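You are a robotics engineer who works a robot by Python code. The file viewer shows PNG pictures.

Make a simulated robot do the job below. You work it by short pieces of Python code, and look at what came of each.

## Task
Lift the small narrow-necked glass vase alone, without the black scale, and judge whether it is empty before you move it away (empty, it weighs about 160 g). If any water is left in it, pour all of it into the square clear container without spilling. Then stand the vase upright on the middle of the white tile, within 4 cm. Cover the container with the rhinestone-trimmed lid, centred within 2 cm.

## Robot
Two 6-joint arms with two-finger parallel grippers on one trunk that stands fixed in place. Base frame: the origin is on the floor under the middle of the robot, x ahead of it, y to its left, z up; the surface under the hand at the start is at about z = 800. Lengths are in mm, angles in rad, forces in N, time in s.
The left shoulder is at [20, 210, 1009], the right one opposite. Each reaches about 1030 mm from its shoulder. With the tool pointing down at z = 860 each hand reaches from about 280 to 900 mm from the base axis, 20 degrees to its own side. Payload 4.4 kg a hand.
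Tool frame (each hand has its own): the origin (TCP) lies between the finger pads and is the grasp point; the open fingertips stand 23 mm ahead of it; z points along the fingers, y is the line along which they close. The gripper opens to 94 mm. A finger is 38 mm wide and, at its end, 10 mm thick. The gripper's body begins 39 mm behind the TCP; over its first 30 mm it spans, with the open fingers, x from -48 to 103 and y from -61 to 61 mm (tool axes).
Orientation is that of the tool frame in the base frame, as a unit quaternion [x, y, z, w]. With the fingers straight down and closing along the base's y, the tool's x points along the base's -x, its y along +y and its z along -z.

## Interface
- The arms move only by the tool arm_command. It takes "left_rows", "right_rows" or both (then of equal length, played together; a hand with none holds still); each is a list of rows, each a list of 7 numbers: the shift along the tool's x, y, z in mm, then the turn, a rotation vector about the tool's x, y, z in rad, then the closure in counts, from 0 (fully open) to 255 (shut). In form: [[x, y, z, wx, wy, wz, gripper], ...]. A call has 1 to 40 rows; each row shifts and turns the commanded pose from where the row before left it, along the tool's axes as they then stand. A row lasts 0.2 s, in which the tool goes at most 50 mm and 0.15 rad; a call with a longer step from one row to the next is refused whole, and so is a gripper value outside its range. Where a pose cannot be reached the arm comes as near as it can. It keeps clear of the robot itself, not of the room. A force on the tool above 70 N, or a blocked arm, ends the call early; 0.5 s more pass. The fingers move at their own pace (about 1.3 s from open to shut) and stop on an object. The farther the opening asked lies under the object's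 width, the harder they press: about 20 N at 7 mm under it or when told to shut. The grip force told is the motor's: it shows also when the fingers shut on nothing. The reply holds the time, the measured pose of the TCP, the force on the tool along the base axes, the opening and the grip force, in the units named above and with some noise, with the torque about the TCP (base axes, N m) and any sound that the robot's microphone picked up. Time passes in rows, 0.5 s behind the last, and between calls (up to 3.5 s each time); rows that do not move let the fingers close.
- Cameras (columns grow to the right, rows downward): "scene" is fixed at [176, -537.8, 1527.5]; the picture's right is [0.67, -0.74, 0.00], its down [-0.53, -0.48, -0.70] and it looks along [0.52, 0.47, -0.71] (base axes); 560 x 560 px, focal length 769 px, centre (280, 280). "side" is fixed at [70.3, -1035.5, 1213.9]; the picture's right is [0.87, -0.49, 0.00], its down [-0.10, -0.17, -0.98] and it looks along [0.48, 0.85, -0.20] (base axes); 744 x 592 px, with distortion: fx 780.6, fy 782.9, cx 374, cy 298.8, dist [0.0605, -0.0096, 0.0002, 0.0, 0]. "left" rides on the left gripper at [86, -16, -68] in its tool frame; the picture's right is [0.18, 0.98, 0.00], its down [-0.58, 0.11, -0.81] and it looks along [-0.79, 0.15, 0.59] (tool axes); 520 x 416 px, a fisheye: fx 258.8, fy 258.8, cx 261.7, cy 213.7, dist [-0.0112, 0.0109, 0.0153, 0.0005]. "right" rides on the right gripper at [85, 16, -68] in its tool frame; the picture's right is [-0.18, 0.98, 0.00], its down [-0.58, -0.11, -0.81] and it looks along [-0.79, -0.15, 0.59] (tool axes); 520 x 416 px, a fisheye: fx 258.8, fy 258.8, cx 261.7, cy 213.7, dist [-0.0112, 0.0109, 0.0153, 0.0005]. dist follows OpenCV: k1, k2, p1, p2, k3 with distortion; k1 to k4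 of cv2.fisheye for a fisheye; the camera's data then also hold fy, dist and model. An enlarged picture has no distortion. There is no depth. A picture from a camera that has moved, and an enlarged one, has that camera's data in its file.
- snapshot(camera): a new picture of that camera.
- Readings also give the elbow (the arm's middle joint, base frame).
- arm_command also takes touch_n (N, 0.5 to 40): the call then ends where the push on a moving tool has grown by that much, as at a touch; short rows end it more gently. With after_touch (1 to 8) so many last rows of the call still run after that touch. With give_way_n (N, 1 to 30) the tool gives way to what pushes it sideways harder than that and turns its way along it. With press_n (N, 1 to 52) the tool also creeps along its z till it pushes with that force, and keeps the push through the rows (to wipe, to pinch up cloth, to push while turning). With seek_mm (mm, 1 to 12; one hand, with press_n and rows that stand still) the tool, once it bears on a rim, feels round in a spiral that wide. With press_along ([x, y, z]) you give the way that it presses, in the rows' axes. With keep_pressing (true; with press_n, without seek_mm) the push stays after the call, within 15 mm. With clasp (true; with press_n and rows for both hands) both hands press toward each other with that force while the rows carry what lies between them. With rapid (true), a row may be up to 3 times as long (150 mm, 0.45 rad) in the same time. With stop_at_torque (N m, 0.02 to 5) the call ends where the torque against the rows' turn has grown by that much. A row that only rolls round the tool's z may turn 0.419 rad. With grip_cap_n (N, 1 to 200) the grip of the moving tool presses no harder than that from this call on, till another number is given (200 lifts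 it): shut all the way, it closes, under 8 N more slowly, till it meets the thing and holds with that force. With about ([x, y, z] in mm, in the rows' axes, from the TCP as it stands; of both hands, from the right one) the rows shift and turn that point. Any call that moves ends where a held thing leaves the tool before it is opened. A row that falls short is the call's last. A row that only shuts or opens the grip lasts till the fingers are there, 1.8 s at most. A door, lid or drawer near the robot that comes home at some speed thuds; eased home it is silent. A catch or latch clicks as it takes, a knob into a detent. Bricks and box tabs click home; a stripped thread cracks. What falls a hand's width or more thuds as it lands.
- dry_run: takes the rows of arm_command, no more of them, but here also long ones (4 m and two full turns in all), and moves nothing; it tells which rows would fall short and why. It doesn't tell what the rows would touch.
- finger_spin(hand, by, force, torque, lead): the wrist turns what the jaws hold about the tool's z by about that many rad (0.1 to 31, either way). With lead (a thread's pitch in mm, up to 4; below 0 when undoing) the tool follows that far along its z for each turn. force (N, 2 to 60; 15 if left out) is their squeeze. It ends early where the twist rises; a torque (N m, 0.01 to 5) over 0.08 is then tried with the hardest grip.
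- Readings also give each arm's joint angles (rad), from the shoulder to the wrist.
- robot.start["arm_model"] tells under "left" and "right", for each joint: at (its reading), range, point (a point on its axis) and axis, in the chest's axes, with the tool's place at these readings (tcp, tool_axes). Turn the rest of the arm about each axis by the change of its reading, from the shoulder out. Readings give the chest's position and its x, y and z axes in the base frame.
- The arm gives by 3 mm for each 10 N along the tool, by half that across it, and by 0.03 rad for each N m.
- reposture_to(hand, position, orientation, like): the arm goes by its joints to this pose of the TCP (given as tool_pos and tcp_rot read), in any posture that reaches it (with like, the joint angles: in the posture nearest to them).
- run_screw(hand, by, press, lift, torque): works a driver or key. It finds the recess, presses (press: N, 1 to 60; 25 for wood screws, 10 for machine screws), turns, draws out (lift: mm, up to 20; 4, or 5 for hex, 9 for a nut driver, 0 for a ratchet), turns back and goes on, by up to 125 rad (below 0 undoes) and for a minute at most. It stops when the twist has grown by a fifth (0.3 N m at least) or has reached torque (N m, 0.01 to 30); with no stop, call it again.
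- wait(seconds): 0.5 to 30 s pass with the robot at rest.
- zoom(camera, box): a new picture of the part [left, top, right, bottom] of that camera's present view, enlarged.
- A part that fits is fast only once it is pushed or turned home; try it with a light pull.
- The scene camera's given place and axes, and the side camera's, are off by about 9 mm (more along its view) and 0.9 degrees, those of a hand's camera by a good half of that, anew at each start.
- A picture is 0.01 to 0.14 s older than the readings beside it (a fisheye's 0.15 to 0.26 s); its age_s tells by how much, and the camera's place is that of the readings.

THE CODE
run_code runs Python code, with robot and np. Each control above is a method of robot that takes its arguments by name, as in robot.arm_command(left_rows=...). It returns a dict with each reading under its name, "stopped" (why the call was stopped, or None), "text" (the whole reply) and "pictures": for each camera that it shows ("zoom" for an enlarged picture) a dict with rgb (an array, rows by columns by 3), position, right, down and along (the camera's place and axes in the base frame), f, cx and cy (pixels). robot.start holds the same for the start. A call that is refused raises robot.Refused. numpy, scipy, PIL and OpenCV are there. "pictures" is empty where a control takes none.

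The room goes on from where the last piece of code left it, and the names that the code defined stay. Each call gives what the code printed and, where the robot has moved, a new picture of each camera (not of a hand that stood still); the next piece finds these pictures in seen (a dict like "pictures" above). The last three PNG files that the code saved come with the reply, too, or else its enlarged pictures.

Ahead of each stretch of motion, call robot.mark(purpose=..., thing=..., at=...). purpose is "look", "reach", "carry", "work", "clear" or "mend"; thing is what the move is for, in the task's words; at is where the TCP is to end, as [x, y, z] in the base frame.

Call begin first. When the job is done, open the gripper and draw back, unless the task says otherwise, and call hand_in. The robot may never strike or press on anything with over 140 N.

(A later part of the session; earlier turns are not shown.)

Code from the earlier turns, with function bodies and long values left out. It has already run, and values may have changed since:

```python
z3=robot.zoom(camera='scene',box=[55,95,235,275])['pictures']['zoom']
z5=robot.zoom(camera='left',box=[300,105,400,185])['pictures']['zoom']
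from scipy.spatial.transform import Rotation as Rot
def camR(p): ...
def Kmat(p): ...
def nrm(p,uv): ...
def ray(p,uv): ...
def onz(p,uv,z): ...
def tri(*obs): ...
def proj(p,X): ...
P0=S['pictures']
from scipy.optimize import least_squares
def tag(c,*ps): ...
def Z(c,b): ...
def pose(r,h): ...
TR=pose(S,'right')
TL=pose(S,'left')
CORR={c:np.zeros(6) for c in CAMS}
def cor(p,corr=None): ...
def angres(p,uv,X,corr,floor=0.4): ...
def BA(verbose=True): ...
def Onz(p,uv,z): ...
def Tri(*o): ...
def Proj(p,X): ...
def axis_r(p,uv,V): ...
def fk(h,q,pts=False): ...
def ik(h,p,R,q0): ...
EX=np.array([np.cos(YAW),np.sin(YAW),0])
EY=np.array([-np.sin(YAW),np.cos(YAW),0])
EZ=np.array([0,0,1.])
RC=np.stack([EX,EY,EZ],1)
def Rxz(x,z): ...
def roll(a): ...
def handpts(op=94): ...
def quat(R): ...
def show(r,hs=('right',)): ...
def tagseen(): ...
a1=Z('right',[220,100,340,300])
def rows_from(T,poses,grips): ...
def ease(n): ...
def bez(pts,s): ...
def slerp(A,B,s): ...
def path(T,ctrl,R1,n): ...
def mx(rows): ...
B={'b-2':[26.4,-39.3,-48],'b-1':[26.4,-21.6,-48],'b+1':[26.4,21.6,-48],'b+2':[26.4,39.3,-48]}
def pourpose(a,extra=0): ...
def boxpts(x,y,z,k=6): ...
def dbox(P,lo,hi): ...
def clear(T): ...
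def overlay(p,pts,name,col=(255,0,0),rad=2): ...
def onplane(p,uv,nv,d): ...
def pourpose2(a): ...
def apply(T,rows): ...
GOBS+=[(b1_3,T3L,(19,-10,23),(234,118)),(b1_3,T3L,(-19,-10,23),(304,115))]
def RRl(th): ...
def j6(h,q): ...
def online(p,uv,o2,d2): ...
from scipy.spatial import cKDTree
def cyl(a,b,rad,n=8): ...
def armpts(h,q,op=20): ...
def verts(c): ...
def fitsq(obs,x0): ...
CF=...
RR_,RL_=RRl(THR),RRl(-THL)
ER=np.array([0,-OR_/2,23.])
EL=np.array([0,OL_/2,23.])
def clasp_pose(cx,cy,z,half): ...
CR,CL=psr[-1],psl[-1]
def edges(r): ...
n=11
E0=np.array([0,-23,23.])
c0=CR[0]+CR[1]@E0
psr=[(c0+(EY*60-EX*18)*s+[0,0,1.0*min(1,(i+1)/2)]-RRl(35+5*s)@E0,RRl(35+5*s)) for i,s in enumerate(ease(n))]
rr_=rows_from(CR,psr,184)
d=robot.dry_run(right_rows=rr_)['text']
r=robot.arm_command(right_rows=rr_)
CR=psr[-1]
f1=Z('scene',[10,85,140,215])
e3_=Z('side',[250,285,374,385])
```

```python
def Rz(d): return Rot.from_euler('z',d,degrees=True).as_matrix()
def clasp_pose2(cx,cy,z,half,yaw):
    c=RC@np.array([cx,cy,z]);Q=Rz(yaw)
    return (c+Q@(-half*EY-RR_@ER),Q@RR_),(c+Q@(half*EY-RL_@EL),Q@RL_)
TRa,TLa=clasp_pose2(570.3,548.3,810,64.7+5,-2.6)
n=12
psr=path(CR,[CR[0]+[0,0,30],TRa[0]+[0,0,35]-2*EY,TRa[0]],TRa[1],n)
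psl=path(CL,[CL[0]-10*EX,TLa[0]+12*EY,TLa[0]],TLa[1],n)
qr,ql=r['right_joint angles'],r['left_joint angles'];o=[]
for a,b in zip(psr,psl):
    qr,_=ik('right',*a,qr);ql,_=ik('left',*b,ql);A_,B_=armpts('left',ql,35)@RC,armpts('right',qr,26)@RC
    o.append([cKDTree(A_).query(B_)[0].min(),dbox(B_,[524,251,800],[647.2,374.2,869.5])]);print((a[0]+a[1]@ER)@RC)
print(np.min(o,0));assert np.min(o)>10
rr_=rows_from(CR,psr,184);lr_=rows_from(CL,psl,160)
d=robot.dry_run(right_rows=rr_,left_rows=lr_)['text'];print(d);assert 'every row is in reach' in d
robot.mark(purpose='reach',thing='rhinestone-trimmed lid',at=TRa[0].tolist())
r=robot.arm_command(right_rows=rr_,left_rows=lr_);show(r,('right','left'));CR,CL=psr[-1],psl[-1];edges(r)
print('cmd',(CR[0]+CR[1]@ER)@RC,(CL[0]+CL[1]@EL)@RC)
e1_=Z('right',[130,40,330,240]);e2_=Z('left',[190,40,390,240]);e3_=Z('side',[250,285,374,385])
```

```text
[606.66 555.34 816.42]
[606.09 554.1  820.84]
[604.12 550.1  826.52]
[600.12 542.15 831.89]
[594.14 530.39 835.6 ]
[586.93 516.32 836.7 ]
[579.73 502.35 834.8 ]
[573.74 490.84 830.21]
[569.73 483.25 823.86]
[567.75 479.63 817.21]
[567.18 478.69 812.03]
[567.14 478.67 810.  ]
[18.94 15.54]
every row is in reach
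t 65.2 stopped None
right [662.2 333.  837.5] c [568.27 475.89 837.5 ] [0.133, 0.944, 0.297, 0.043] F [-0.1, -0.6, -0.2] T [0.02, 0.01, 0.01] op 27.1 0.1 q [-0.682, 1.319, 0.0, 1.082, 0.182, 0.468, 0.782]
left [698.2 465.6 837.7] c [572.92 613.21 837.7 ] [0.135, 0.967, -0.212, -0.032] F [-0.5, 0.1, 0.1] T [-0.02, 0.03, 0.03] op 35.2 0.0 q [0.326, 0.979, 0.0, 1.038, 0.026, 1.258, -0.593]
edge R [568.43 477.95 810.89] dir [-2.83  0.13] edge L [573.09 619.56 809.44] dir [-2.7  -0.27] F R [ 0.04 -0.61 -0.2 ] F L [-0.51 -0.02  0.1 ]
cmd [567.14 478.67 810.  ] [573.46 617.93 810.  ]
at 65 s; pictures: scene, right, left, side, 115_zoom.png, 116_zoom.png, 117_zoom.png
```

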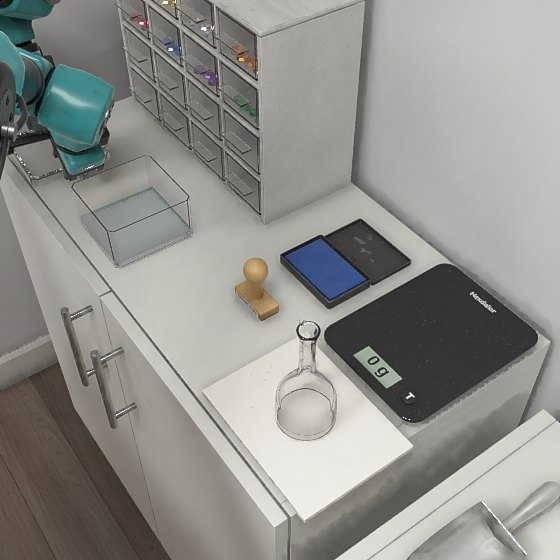

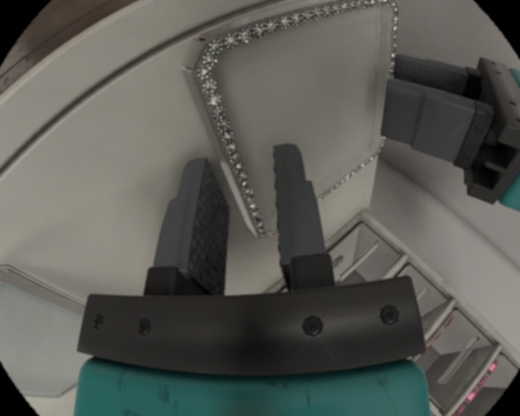

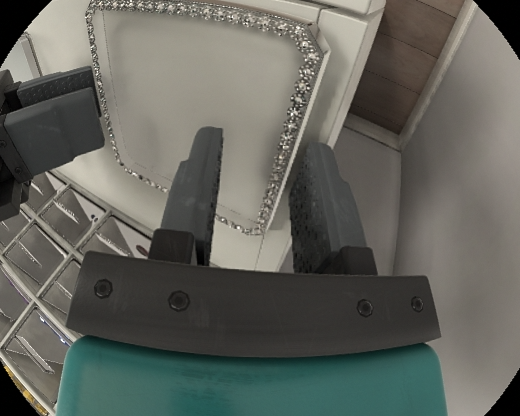

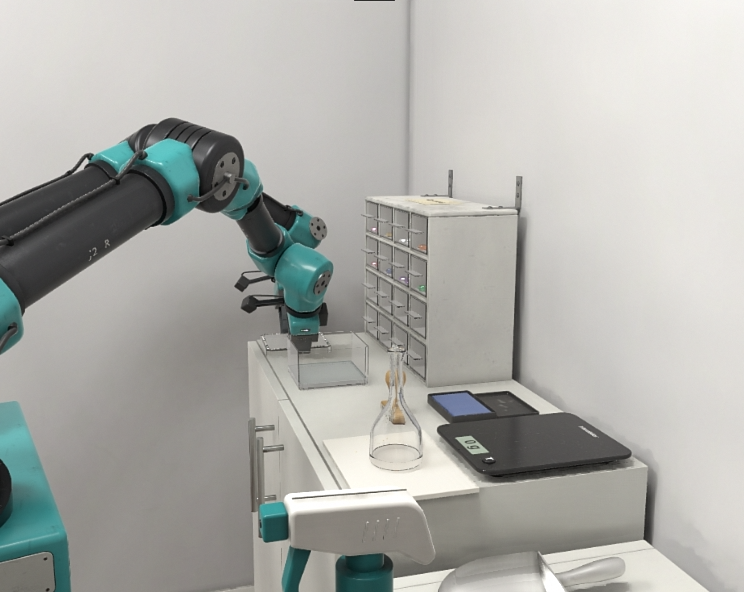

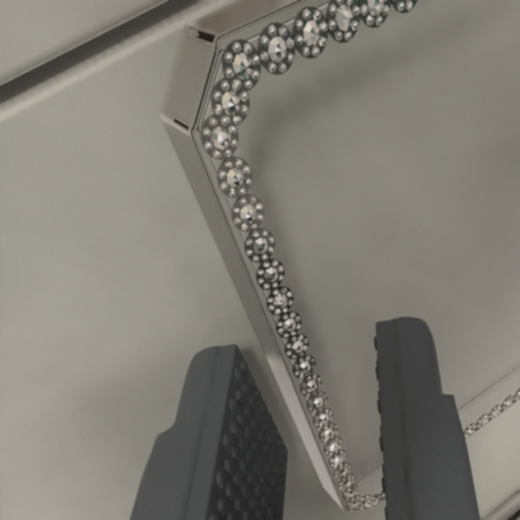

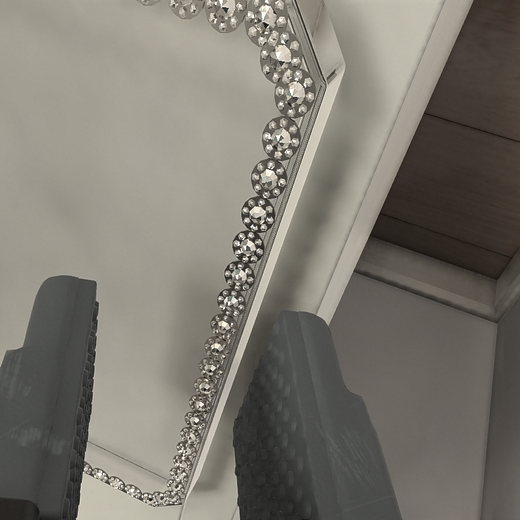

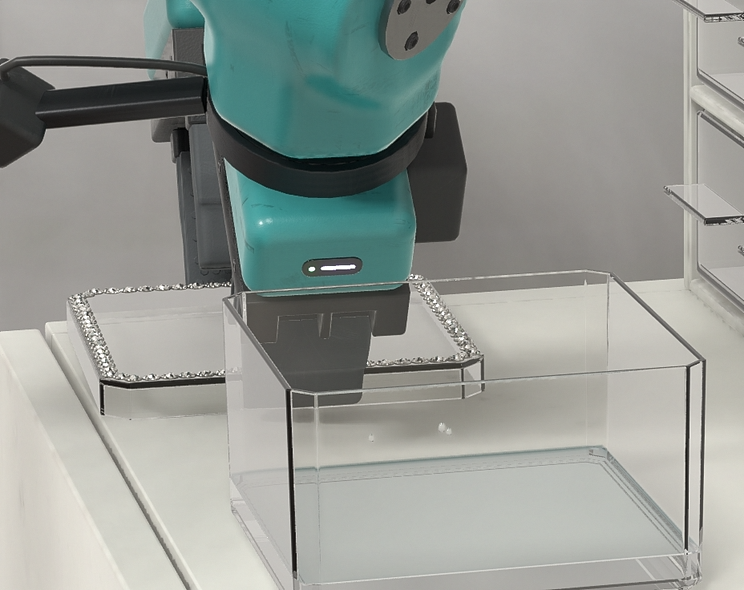

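```python
def pnp(obs,R0,t0,prior=None):
    # camera pose (R,t) in the frame of the points
    def f(x):
        R=R0@Rot.from_rotvec(x[3:]/100).as_matrix();t=t0+x[:3];o=[]
        for p,uv,X in obs:
            v=(np.array(X,float)-t)@R;L=np.linalg.norm(v);o.append((v-nrm(p,uv)[0]*L)/np.hypot(.3,L/p['f']))
        return np.concatenate(o)
    s=least_squares(f,np.zeros(6),loss='soft_l1');x=s.x
    return R0@Rot.from_rotvec(x[3:]/100).as_matrix(),t0+x[:3],np.linalg.norm(s.fun.reshape(-1,3),axis=1)
HE={}
ob=[(p,uv,B[n]) for p,T,n,uv in GOBS if p is P0['right']]+[(a1,(449,102),(19,47,23)),(a1,(427,252),(-19,47,23)),(e1_,(237,345),(19,-13.55,23)),(e1_,(287,452),(-19,-13.55,23)),(e1_,(376,322),(19,13.55,23)),(P0['right'],(141,171.5),(19,-47,23)),(P0['right'],(173.5,216),(-19,-47,23))]
HE['right']=pnp(ob,TR[1].T@camR(P0['right']),np.array([85,16,-68.]));print(HE['right'][1:])
ob=[(p,uv,B[n]) for p,T,n,uv in GOBS if p is P0['left']]+[(z5,(329,319),(19,47,23)),(e2_,(281,311),(19,17.6,23)),(e2_,(234,427),(-19,17.6,23)),(e2_,(96,281),(19,-17.6,23)),(P0['left'],(153,123),(19,-47,23))]
HE['left']=pnp(ob,TL[1].T@camR(P0['left']),np.array([86,-16,-68.]));print(HE['left'][1:])
R7=r
k1=Z('right',[240,0,420,250]);k2=Z('left',[70,0,200,200]);k3=Z('left',[240,0,350,90])
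```

```text
(array([ 84.82,  20.65, -58.54]), array([0.37, 0.55, 0.6 , 0.59, 1.79, 2.64, 2.22, 2.48, 2.32, 1.63, 1.7 ]))
(array([ 80.26, -12.9 , -63.03]), array([0.3 , 0.36, 0.47, 0.73, 1.17, 1.73, 2.02, 2.75, 1.91]))
at 65 s; pictures: 119_zoom.png, 120_zoom.png, 121_zoom.png
```

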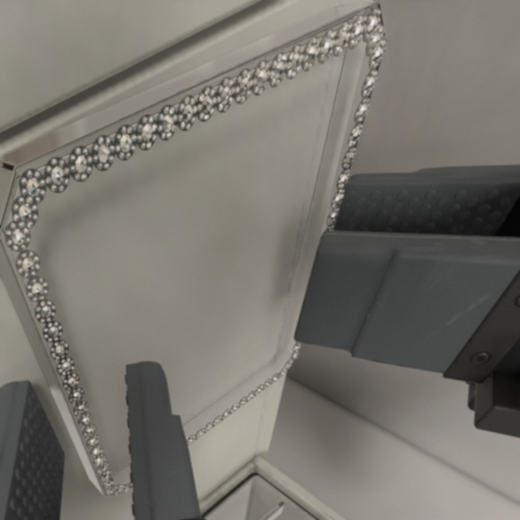

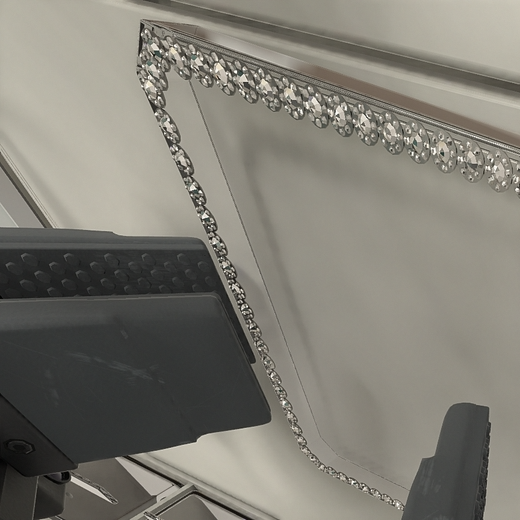

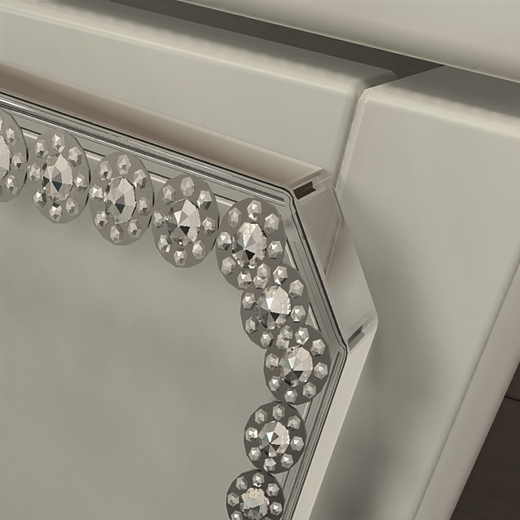

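```python
h_,k_,H_=64.6,8.6,12.5
LV={'nra':(-h_,-h_+k_),'nrb':(-h_+k_,-h_),'frb':(h_-k_,-h_),'fra':(h_,-h_+k_),'flb':(h_,h_-k_),'fla':(h_-k_,h_),'nlb':(-h_+k_,h_),'nla':(-h_,h_-k_)}
def lv(n,top=True): return np.r_[LV[n],H_ if top else 0]
obR=[(e1_,(216,37),lv('nra')),(e1_,(191,131),lv('nrb')),(e1_,(190,25),lv('nra',0)),(e1_,(161,117),lv('nrb',0)),(e1_,(346,511),lv('frb')),(k1,(378,3),lv('nla')),(k1,(291,370),lv('flb'))]
obL=[(k3,(293,193),lv('nla')),(k3,(347,346),lv('nlb')),(k3,(328,170),lv('nla',0)),(k3,(379,321),lv('nlb',0)),(e2_,(184,502),lv('fla')),(k2,(141,20),lv('nra')),(k2,(136,69),lv('nrb')),(k2,(300,448),lv('frb')),(k2,(320,469),lv('fra'))]
NOM={}
for h,ob,p,t in[('right',obR,e1_,[85,16,-68]),('left',obL,e2_,[86,-16,-68])]:
    T=pose(r,h);Q=Rz(-2.6)@RC;q=cor(p)
    Rl,tl,res=pnp(ob,Q.T@camR(q),Q.T@(q['position']-RC@[570,548,800.3]));print(h,'res',res)
    Rm=T[1].T@camR(p);print((p['position']-T[0])@T[1])
    NOM[h]=(Rm@Rot.from_rotvec(CORR[h][3:]).as_matrix(),np.array(t)+Rm@CORR[h][:3]);print(NOM[h][1])
    for Rh,th in(NOM[h],HE[h][:2]):
        Rt=Rl@Rh.T;tt=tl-Rt@th;sg=-1 if h=='right' else 1
        print('  edge in lid',tt+Rt@[0,sg*r[h+'_opening']/2,23],'dir',np.degrees(-Rt[1:,0]),'lean',np.degrees(np.arcsin(Rt[1,2])))
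    RW=camR(q)@Rl.T;print('  lid world',(q['position']-RW@tl)@RC,Rot.from_matrix(RC.T@RW).as_rotvec(degrees=True))
```

```text
right res [0.29 0.11 2.98 1.38 1.61 0.89 4.85]
[ 86.53  15.1  -67.76]
[ 81.94  21.01 -57.77]
  edge in lid [ -2.84 -73.08  12.64] dir [-0.76 -0.95] lean 33.89959978750297
  edge in lid [ -0.44 -72.29  11.71] dir [-0.82 -1.27] lean 34.02628969318396
  lid world [572.6  550.57 798.92] [ 1.02 -1.1  -2.08]
left res [0.58 1.07 0.57 0.94 0.68 0.49 0.29 0.21 0.7 ]
[ 86.37 -16.54 -68.25]
[ 79.44 -15.53 -63.46]
  edge in lid [-0.27 70.96  9.5 ] dir [-0.36 -0.13] lean -24.4841306183916
  edge in lid [ 0.15 70.05 10.52] dir [ 0.1  -0.41] lean -24.060538348879145
  lid world [570.04 548.22 800.75] [-0.28  0.15 -2.35]
at 65 s; pictures: none, as the robot has not moved
```

```python
UY=Rz(-2.6)@EY
psr=path(CR,[CR[0]+[0,0,-3.3]+2*UY,CR[0]+[0,0,-3.3]+5.7*UY],CR[1],4)
psl=path(CL,[CL[0]+[0,0,-2.6]-2*UY,CL[0]+[0,0,-2.6]-5.5*UY],CL[1],4)
r=robot.arm_command(right_rows=rows_from(CR,psr,184),left_rows=rows_from(CL,psl,160));show(r,('right','left'));CR,CL=psr[-1],psl[-1];er,el=edges(r)
def about(r):
    a,b=pose(r,'right'),pose(r,'left');M=(a[0]+a[1]@ER+b[0]+b[1]@EL)/2
    return M,(a[1].T@(M-a[0])).tolist()
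M,ab=about(r)
robot.mark(purpose='reach',thing='rhinestone-trimmed lid',at=CR[0].tolist())
r=robot.arm_command(right_rows=[[0,0,0,0,0,0,184]]*5,left_rows=[[0,0,0,0,0,0,160]]*5,clasp=True,press_n=7,about=ab);print(r['text']);edges(r)
e1_=Z('right',[130,40,330,240]);e2_=Z('left',[190,40,390,240]);e3_=Z('side',[250,285,374,385])
```

```text
t 66.3 stopped None
right [662.1 338.2 834.3] c [566.98 480.93 834.3 ] [0.133, 0.945, 0.296, 0.043] F [-1.4, -0.8, 0.2] T [-0.07, 0.01, -0.01] op 27.2 0.6 q [-0.686, 1.335, 0.0, 1.059, 0.176, 0.476, 0.791]
left [696.  460.3 835.7] c [571.99 607.55 835.7 ] [0.135, 0.967, -0.212, -0.032] F [0.2, 1.4, 0.1] T [0.04, -0.04, 0.05] op 35.4 0.4 q [0.321, 0.974, 0.0, 1.063, 0.028, 1.239, -0.588]
edge R [567.14 482.88 807.65] dir [-2.82  0.15] edge L [572.17 613.98 807.4 ] dir [-2.7  -0.27] F R [-1.18 -1.1   0.2 ] F L [-0.13  1.41  0.1 ]
t: 67.7
left_tool_pos: [696.3, 459.2, 835.3]
left_tcp_rot: [0.135, 0.968, -0.209, -0.031]
left_force: [2.0, 6.6, -0.8]
left_mean force: [1.62, 5.48, -0.13]
left_ft_torque: [0.21, -0.07, -0.01]
left_opening: 36.8
left_grip_force: 3.0
left_joint angles: [0.319, 0.97, 0.0, 1.07, 0.021, 1.232, -0.585]
left_elbow: [407.8, 407.6, 1180.7]
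right_tool_pos: [662.8, 338.4, 833.6]
right_tcp_rot: [0.133, 0.945, 0.295, 0.041]
right_force: [-1.6, -7.1, 0.8]
right_mean force: [-1.75, -5.64, 0.46]
right_ft_torque: [-0.17, 0.0, -0.01]
right_opening: 26.4
right_grip_force: 3.2
right_joint angles: [-0.686, 1.339, 0.0, 1.051, 0.175, 0.485, 0.792]
right_elbow: [379.7, 45.1, 1175.0]
left joints allow a turn about the tool's z of: [2.269, -3.491]
right joints allow a turn about the tool's z of: [2.094, -3.665]
chest position: [0.2, -0.6, 1008.4]
chest axes: [[1.0, 0.0, 0.0], [0.0, 1.0, 0.0], [0.0, 0.0, 1.0]]
edge R [567.69 483.51 807.17] dir [-2.76 -0.06] edge L [572.77 613.8  806.75] dir [-2.67 -0.21] F R [-0.41 -5.89  0.46] F L [ 0.32  5.71 -0.13]
at 68 s; pictures: scene, right, left, side, 124_zoom.png, 125_zoom.png, 126_zoom.png
```

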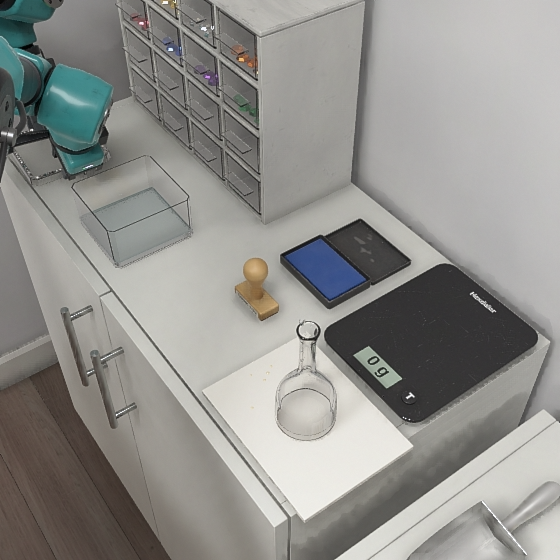

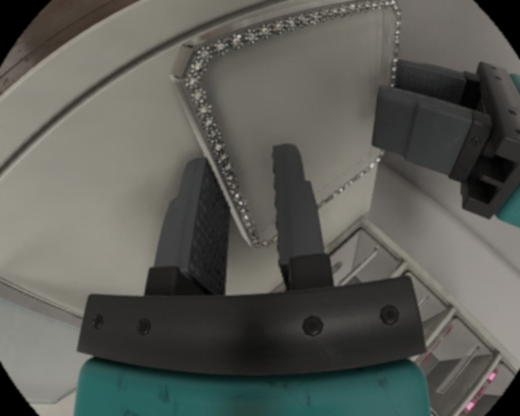

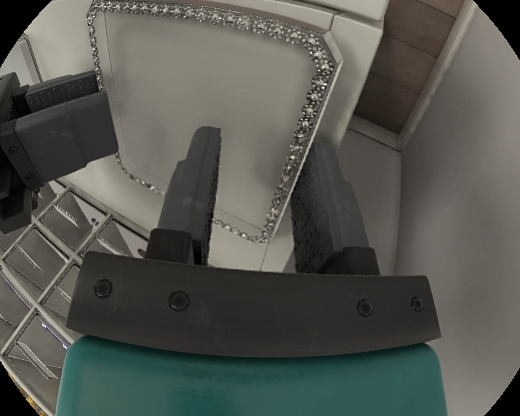

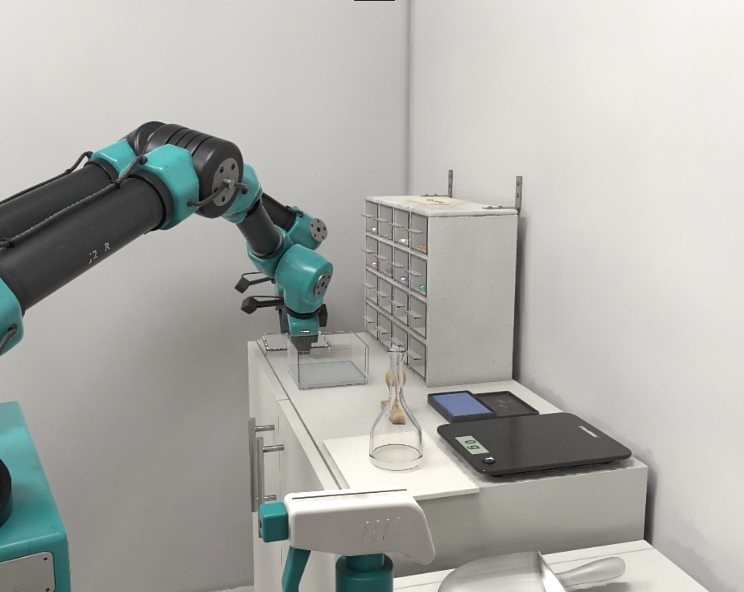

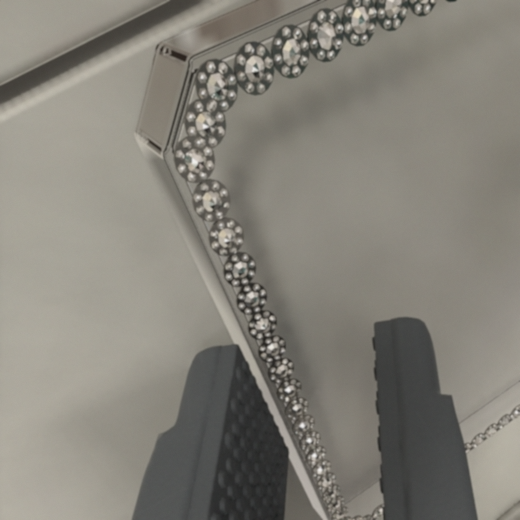

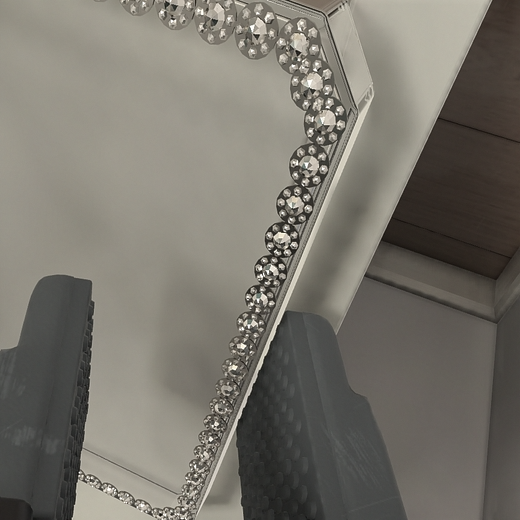

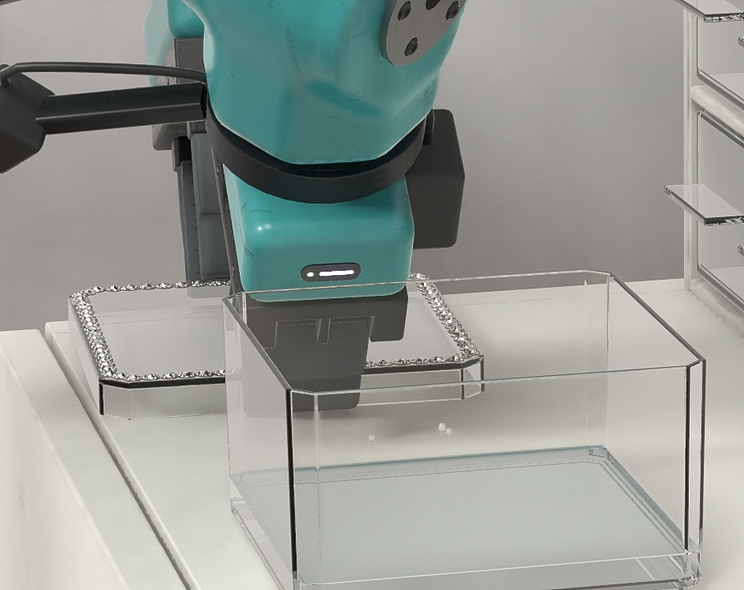

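```python
def clasp_rows(deltas,yaws):
    # deltas: displacement of the middle from now (base), yaws: degrees from now
    out=[]
    for C,g in((CR,184),(CL,160)):
        out.append(rows_from((np.zeros(3),C[1]),[(np.array(d,float),Rz(y)@C[1]) for d,y in zip(deltas,yaws)],g))
    return out
def clasp_move(deltas,yaws=None,**kw):
    global r,CR,CL
    if yaws is None: yaws=[0]*len(deltas)
    a,b=clasp_rows(deltas,yaws);M,ab=about(r)
    r=robot.arm_command(right_rows=a,left_rows=b,clasp=True,press_n=7,about=ab,**kw)
    Q=Rz(yaws[-1]);CR=(M+deltas[-1]+Q@(CR[0]-M),Q@CR[1]);CL=(M+deltas[-1]+Q@(CL[0]-M),Q@CL[1])
    print('t',r['t'],r['stopped'],'F now',np.array(r['right_force'])@RC,np.array(r['left_force'])@RC);return edges(r)
END=clasp_pose2(CF[0],CF[1],865.5,64.7,-0.2)
robot.mark(purpose='carry',thing='rhinestone-trimmed lid',at=END[0][0].tolist())
clasp_move([EZ*30*s for s in ease(7)])
e1_=Z('right',[130,40,330,240]);e2_=Z('left',[190,40,390,240]);e3_=Z('side',[250,285,374,385])
```

```text
t 69.6 None F now [-0.95 -7.31 -0.5 ] [ 0.23  6.01 -1.2 ]
edge R [568.26 486.19 836.89] dir [-2.76 -0.06] edge L [573.04 614.35 837.42] dir [-2.76 -0.05] F R [-0.95 -7.31 -0.5 ] F L [ 0.23  6.01 -1.2 ]
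at 70 s; pictures: scene, right, left, side, 129_zoom.png, 130_zoom.png, 131_zoom.png
```

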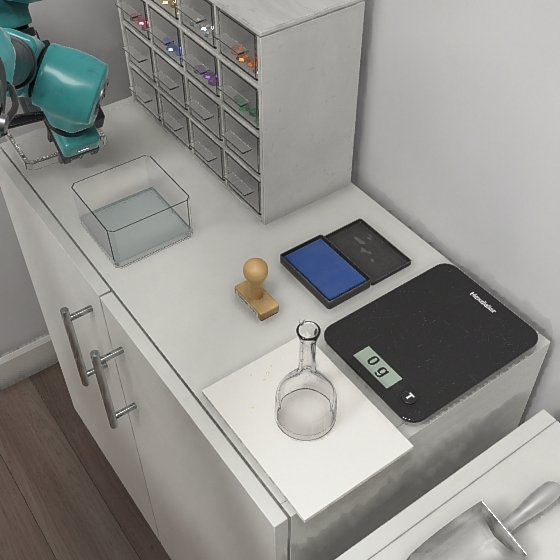

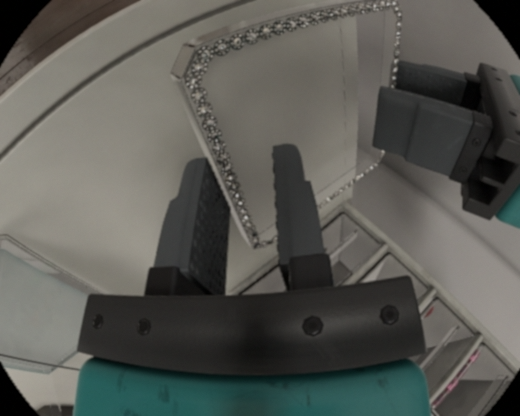

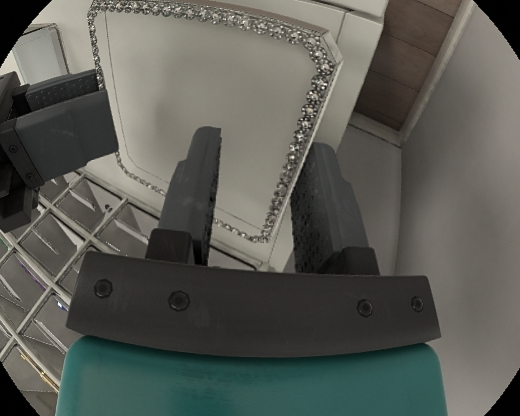

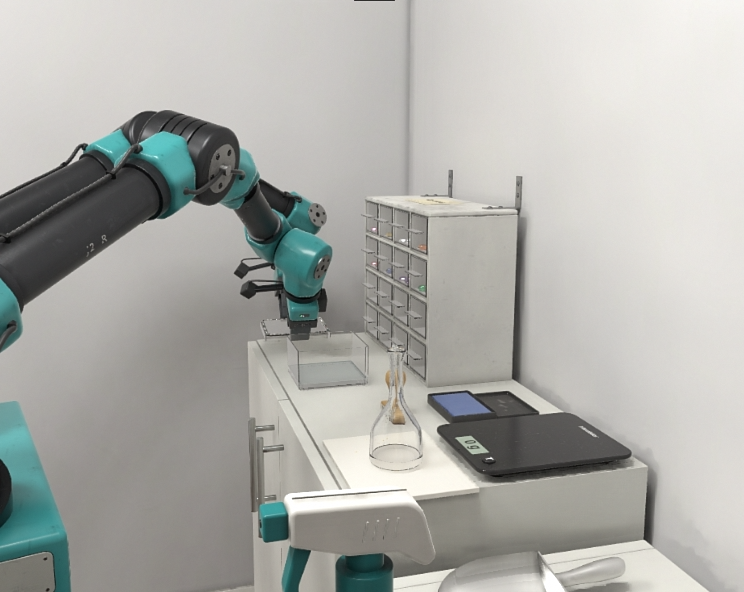

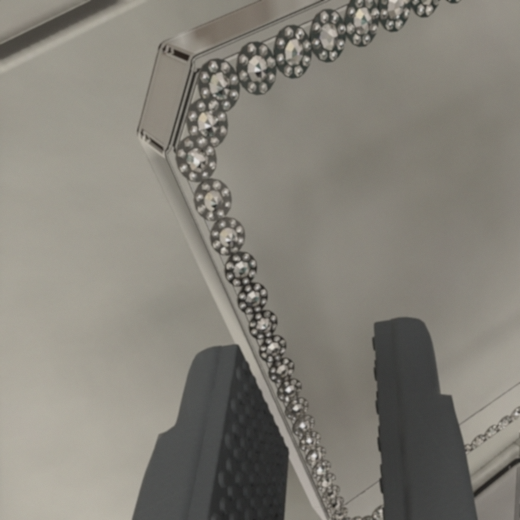

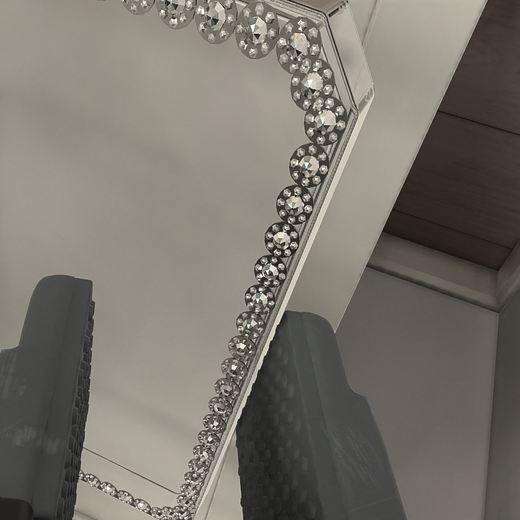

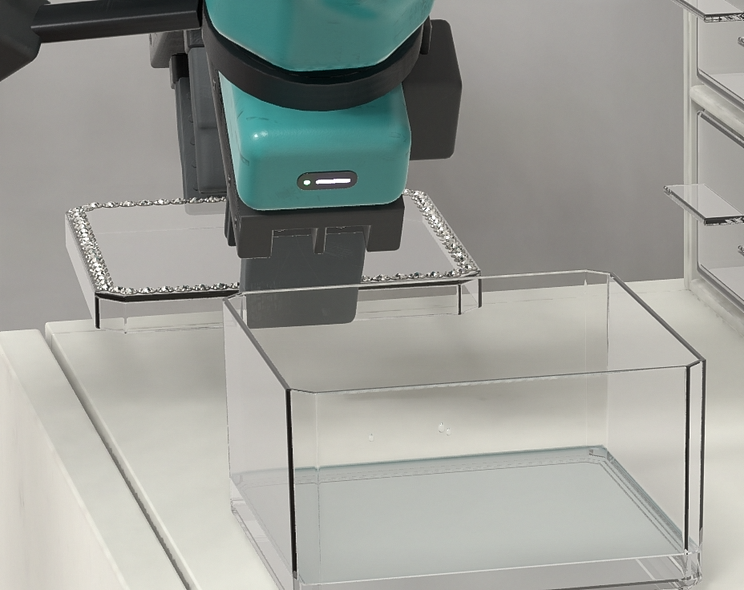

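```python
n=22
D=[RC@bez([(0,0,0),(0,-12,88),(14.5,-237.4,72),(14.5,-237.4,46)],s) for s in ease(n)];Y=2.35*ease(n)
T=pose(r,'right');qr=r['right_joint angles'];o=[]
for d in D:
    qr,_=ik('right',T[0]+d,T[1],qr);o.append(dbox(armpts('right',qr,26)@RC,[523,250,800],[647.2,374.2,869.5]))
print(np.round(o));assert min(o[:-4])>12
a,b=clasp_rows(D,Y);d=robot.dry_run(right_rows=a,left_rows=b)['text'];print(d);assert 'every row is in reach' in d
clasp_move(D,Y)
e1_=Z('right',[130,20,250,140]);e2_=Z('left',[280,10,390,120]);e3_=Z('side',[275,305,385,393])
```

```text
[39. 40. 42. 43. 43. 43. 46. 47. 34. 26. 28. 28. 28. 26. 24. 21. 17. 15. 13. 13. 12. 11.]
every row is in reach
t 74.5 None F now [-0.89  0.72 -0.3 ] [ 0.38 -0.32 -0.2 ]
edge R [585.   268.75 884.12] dir [-0.3  -0.18] edge L [584.71 355.66 882.03] dir [-0.66 -0.1 ] F R [-0.89  0.72 -0.3 ] F L [ 0.38 -0.32 -0.2 ]
at 74 s; pictures: scene, right, left, side, 135_zoom.png, 136_zoom.png, 137_zoom.png
```

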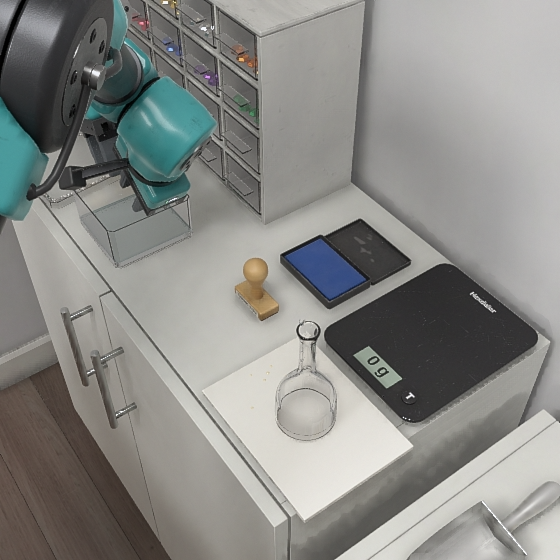

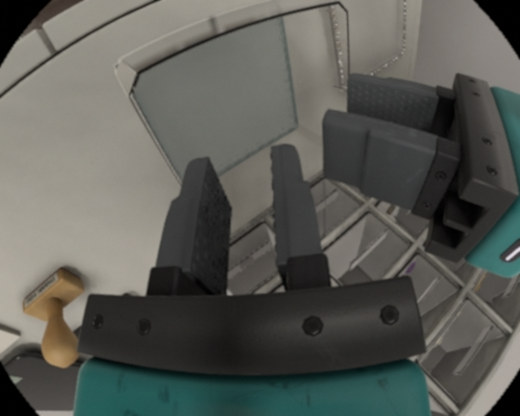

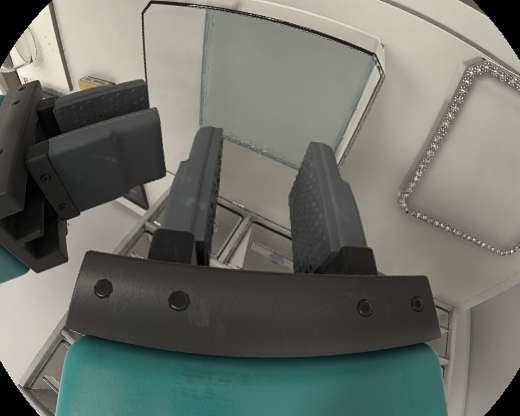

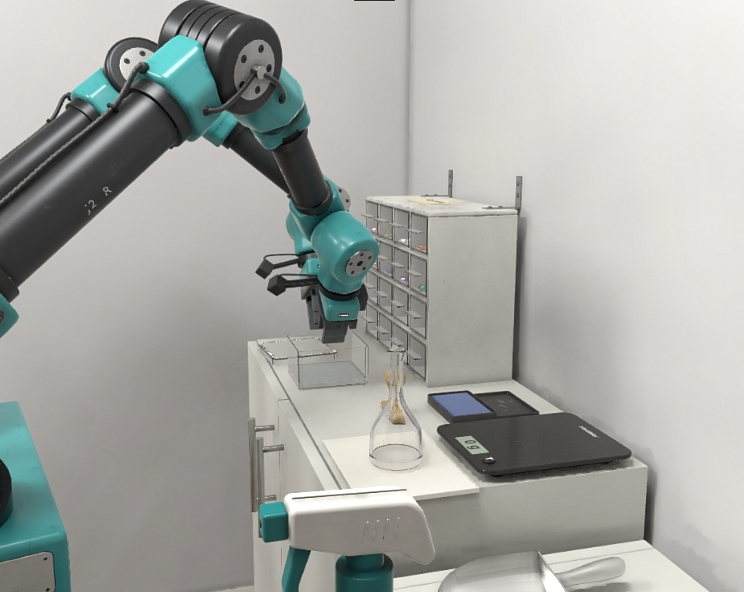

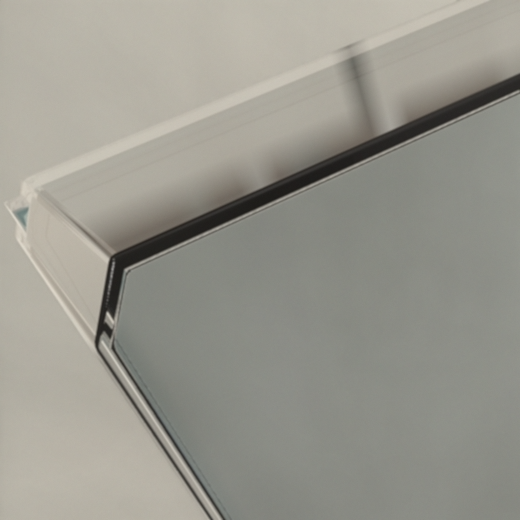

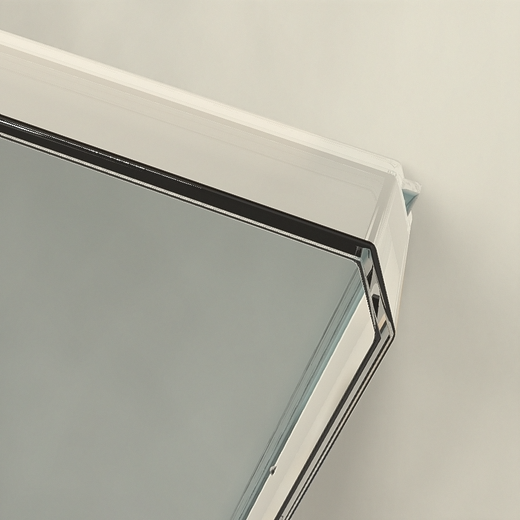

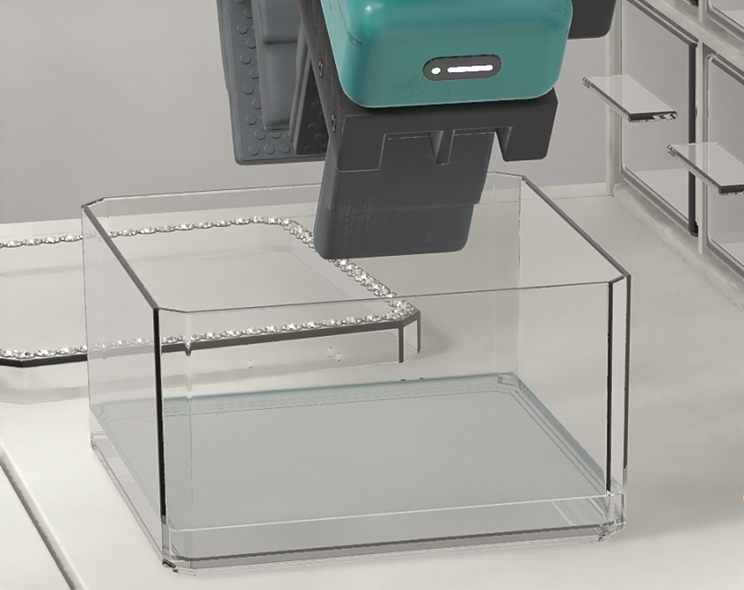

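```python
print(r['text']);R8=r
cr_close,cl_close=e1_,e2_
f1=Z('scene',[20,140,140,240]);f3=Z('left',[385,40,520,270]);e3_=Z('side',[250,285,374,385])
```

```text
t: 74.5
left_tool_pos: [649.2, 206.1, 910.3]
left_tcp_rot: [0.118, 0.969, -0.214, -0.027]
left_force: [0.3, -0.4, -0.2]
left_ft_torque: [0.0, 0.03, -0.02]
left_opening: 35.2
left_grip_force: 0.1
left_joint angles: [-0.044, 0.759, 0.0, 1.567, 0.094, 0.918, -0.241]
left_elbow: [372.1, 302.4, 1306.4]
right_tool_pos: [630.4, 124.6, 910.1]
right_tcp_rot: [0.113, 0.947, 0.299, 0.034]
right_force: [-0.7, 0.9, -0.3]
right_ft_torque: [0.0, 0.01, 0.0]
right_opening: 24.9
right_grip_force: 0.1
right_joint angles: [-0.485, 0.918, 0.0, 1.585, 0.38, 0.429, 0.37]
right_elbow: [371.1, -121.6, 1307.7]
left joints allow a turn about the tool's z of: [2.618, -3.142]
right joints allow a turn about the tool's z of: [2.618, -3.316]
chest position: [0.2, -0.6, 1008.4]
chest axes: [[1.0, 0.0, 0.0], [0.0, 1.0, 0.0], [0.0, 0.0, 1.0]]
at 74 s; pictures: 139_zoom.png, 140_zoom.png, 141_zoom.png
```

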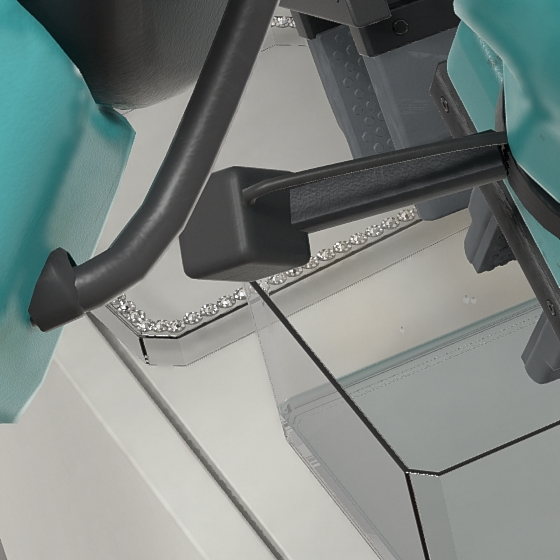

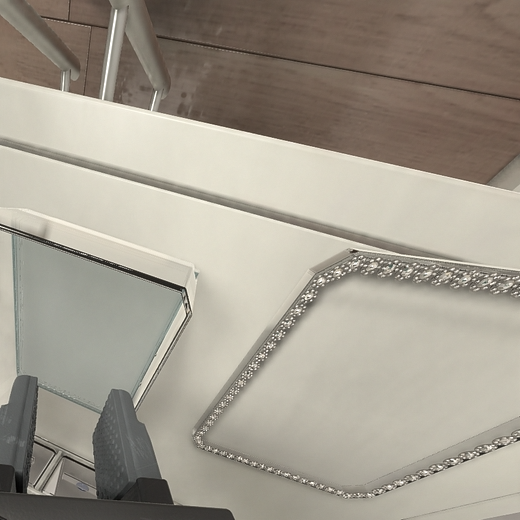

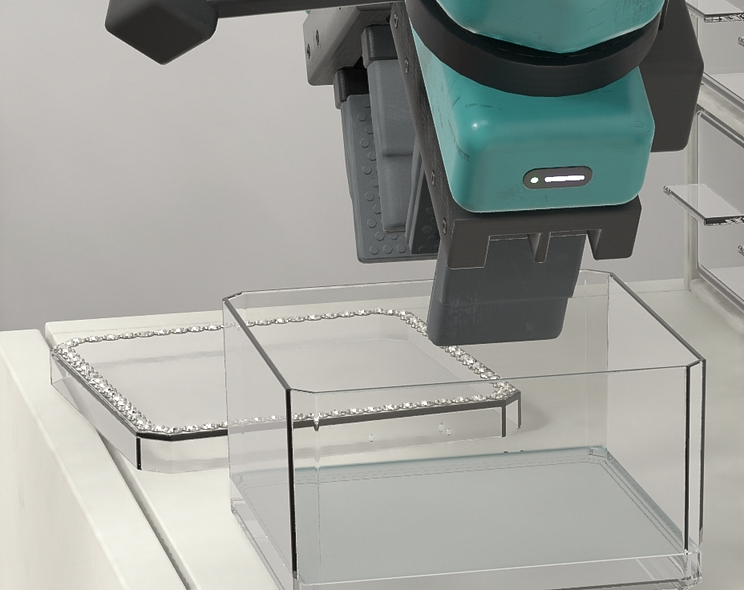

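```python
LF4=fitsq([(f1,dict(nra=(140,335),nrb=(177,337))),
 (e3_,dict(nla=(50,348),nra=(135,433),nrb=(167,436),fra=(521,392),frb=(504,402))),
 (f3,dict(nra=(358,252),nrb=(314,275),frb=(192,435),fra=(196,447)))],[560,480,0.05,64.5,8.5,813])
print(np.array([Onz(f1,uv,812.8)@RC for uv in[(140,335),(177,337),(410,226)]]))
print(np.array([Onz(f3,uv,812.8)@RC for uv in[(358,252),(314,275),(192,435),(196,447),(344,499),(368,498)]]))
Dc=np.array(D)@RC;print(np.c_[Dc+[570.5,549.8,830.5],np.diff(np.r_[[[0,0,0]],Dc],axis=0)*5])
```

```text
[563.91 490.7    0.11  65.26   8.65 812.07] yaw deg 6.07 rms 0.4
[[505.08 426.51 812.8 ]
 [514.11 418.87 812.8 ]
 [598.55 426.99 812.8 ]]
[[505.04 427.21 812.8 ]
 [514.99 419.41 812.8 ]
 [624.9  431.09 812.8 ]
 [635.17 441.5  812.8 ]
 [623.81 555.99 812.8 ]
 [614.44 562.63 812.8 ]]
[[ 570.5   549.56  832.08    0.01   -1.2     7.88]
 [ 570.52  548.62  836.48    0.11   -4.7    22.03]
 [ 570.61  546.39  843.1     0.42  -11.17   33.09]
 [ 570.81  542.09  851.2     1.02  -21.47   40.51]
 [ 571.19  535.    860.03    1.87  -35.47   44.15]
 [ 571.77  524.56  868.87    2.94  -52.19   44.2 ]
 [ 572.59  510.54  877.1     4.1   -70.1    41.13]
 [ 573.64  493.07  884.21    5.24  -87.34   35.58]
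 [ 574.89  472.66  889.88    6.23 -102.05   28.32]
 [ 576.28  450.15  893.9     6.96 -112.58   20.13]
 [ 577.75  426.6   896.25    7.35 -117.73   11.75]
 [ 579.22  403.22  897.02    7.35 -116.9     3.84]
 [ 580.61  381.19  896.4     6.96 -110.14   -3.07]
 [ 581.86  361.56  894.68    6.23  -98.16   -8.62]
 [ 582.91  345.11  892.16    5.24  -82.27  -12.61]
 [ 583.73  332.27  889.17    4.1   -64.2   -14.95]
 [ 584.31  323.09  886.02    2.94  -45.88  -15.73]
 [ 584.69  317.25  883.01    1.87  -29.23  -15.08]
 [ 584.89  314.08  880.37    1.02  -15.82  -13.21]
 [ 584.98  312.76  878.3     0.42   -6.6   -10.34]
 [ 585.    312.42  876.97    0.11   -1.68   -6.66]
 [ 585.    312.4   876.5     0.01   -0.12   -2.34]]
at 74 s; pictures: none, as the robot has not moved
```

```python
CR=(pose(r,'right')[0],CR[1]);CL=(pose(r,'left')[0],CL[1])
E0L=np.array([0,27.5,23.])
def left_on(cx,cy,yaw,z):
    Q=Rz(yaw);return RC@np.array([cx,cy,z])+Q@(46*EY-RL_@E0L),Q@RL_
TL1=left_on(564,489.7,6.1,818)
TR1=(RC@np.array([585,395,900])-RR_@ER,Rz(-0.2)@RR_)
n=14
psl=path(CL,[CL[0]+40*EY+[0,0,35],TL1[0]+[0,0,80],TL1[0]],TL1[1],n)
psr=path(CR,[CR[0]+20*EY+[0,0,20],TR1[0]],TR1[1],n)
def check(psr,psl):
    qr,ql=r['right_joint angles'],r['left_joint angles'];o=[]
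    for a,b in zip(psr,psl):
        qr,_=ik('right',*a,qr);ql,_=ik('left',*b,ql);A_,B_=armpts('left',ql,35)@RC,armpts('right',qr,26)@RC
        o.append([cKDTree(A_).query(B_)[0].min(),dbox(B_,[524,251,800],[647.2,374.2,869.5]),dbox(A_,[524,251,800],[647.2,374.2,869.5]),720-A_[:,0].max()])
    return np.array(o)
o=check(psr,psl);print(o.round().T);assert o.min()>6
rr_=rows_from(CR,psr,184);lr_=rows_from(CL,psl,160)
d=robot.dry_run(right_rows=rr_,left_rows=lr_)['text'];print(d);assert 'every row is in reach' in d
robot.mark(purpose='mend',thing='rhinestone-trimmed lid',at=left_on(585,552,-0.2,813)[0].tolist())
r=robot.arm_command(right_rows=rr_,left_rows=lr_);CR,CL=psr[-1],psl[-1];print(r['stopped']);edges(r)
T=pose(r,'left');print('lowest edge',(T[0]+T[1]@E0L)@RC)
e3_=Z('side',[250,285,374,385])
```

```text
[[ 18.  22.  29.  38.  50.  63.  75.  85.  92.  95.  88.  79.  73.  70.]
 [  9.  11.  13.  16.  18.  21.  23.  24.  25.  25.  25.  25.  27.  28.]
 [ 10.  14.  20.  31.  42.  51.  60.  73.  86.  97. 105. 109. 110. 110.]
 [ 65.  66.  66.  67.  68.  69.  71.  73.  74.  76.  76.  76.  76.  76.]]
every row is in reach
None
edge R [585.03 394.3  901.32] dir [-0.3  -0.18] edge L [560.83 526.92 821.72] dir [5.86 0.11] F R [ 0.05  0.22 -0.3 ] F L [-0.72  0.45  0.9 ]
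lowest edge [559.92 535.84 817.53]
at 78 s; pictures: scene, right, left, side, 144_zoom.png
```

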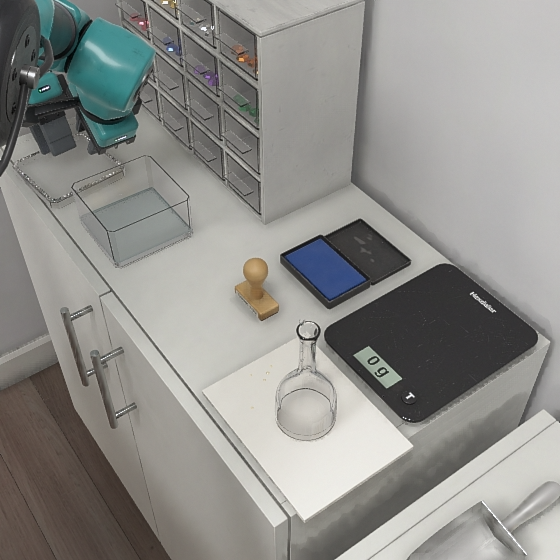

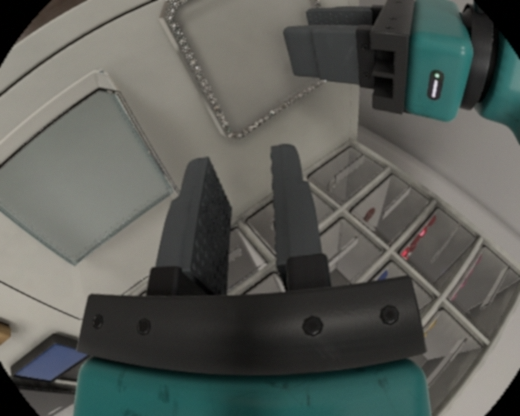

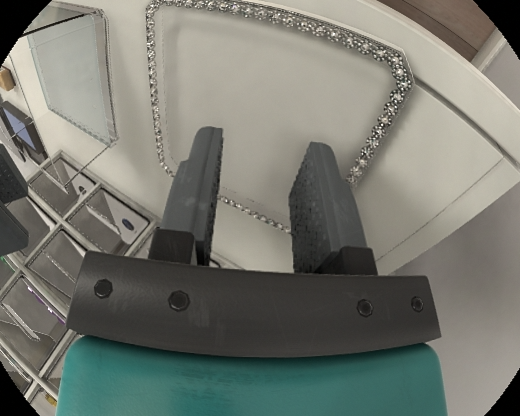

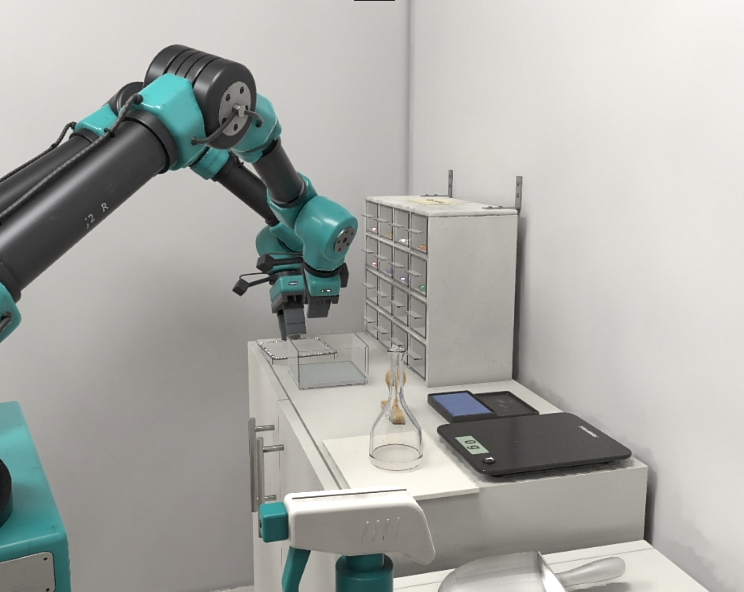

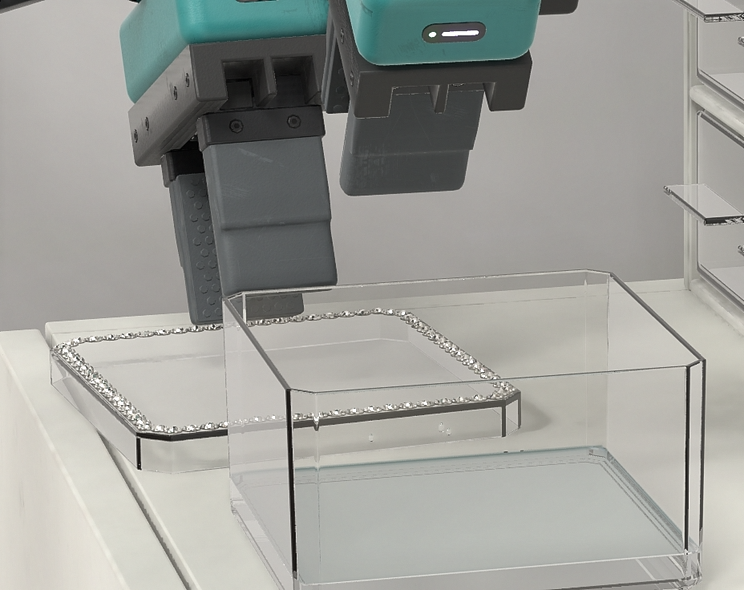

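```python
psl=path(CL,[CL[0]-8*EZ],CL[1],4)
r=robot.arm_command(left_rows=rows_from(CL,psl,160));CL=psl[-1];edges(r)
T=pose(r,'left');print('lowest edge',(T[0]+T[1]@E0L)@RC)
assert 2.5<r['left_force'][2]<14
n=12
psl=[left_on(564+21*s,489.7+62*s,6.1-6.2*s,810) for s in ease(n)]
psr=path(CR,[CR[0]+60*EY,RC@np.array([584.5,472,850])-RR_@ER],CR[1],n)
o=check(psr,psl);print(o.min(0));assert o.min()>10
r=robot.arm_command(right_rows=rows_from(CR,psr,184),left_rows=rows_from(CL,psl,160));CR,CL=psr[-1],psl[-1];print(r['stopped']);edges(r)
T=pose(r,'left');print('lowest edge',(T[0]+T[1]@E0L)@RC)
k2=Z('left',[130,0,300,250]);k3=Z('left',[330,20,440,130]);e3_=Z('side',[250,285,374,385])
```

```text
edge R [584.88 394.06 901.32] dir [-0.3  -0.18] edge L [560.52 526.44 816.8 ] dir [6.   0.19] F R [ 0.29 -0.34  0.3 ] F L [ 0.36 -0.22  5.7 ]
lowest edge [559.55 535.73 812.47]
[ 47.22  28.88 110.92  41.9 ]
None
edge R [585.66 471.91 849.62] dir [-0.3  -0.18] edge L [586.05 588.82 817.76] dir [-0.23 -0.32] F R [ 0.86  1.13 -1.  ] F L [ 0.67 -0.66  5.3 ]
lowest edge [586.07 598.3  813.35]
at 82 s; pictures: scene, right, left, side, 148_zoom.png, 149_zoom.png, 150_zoom.png
```

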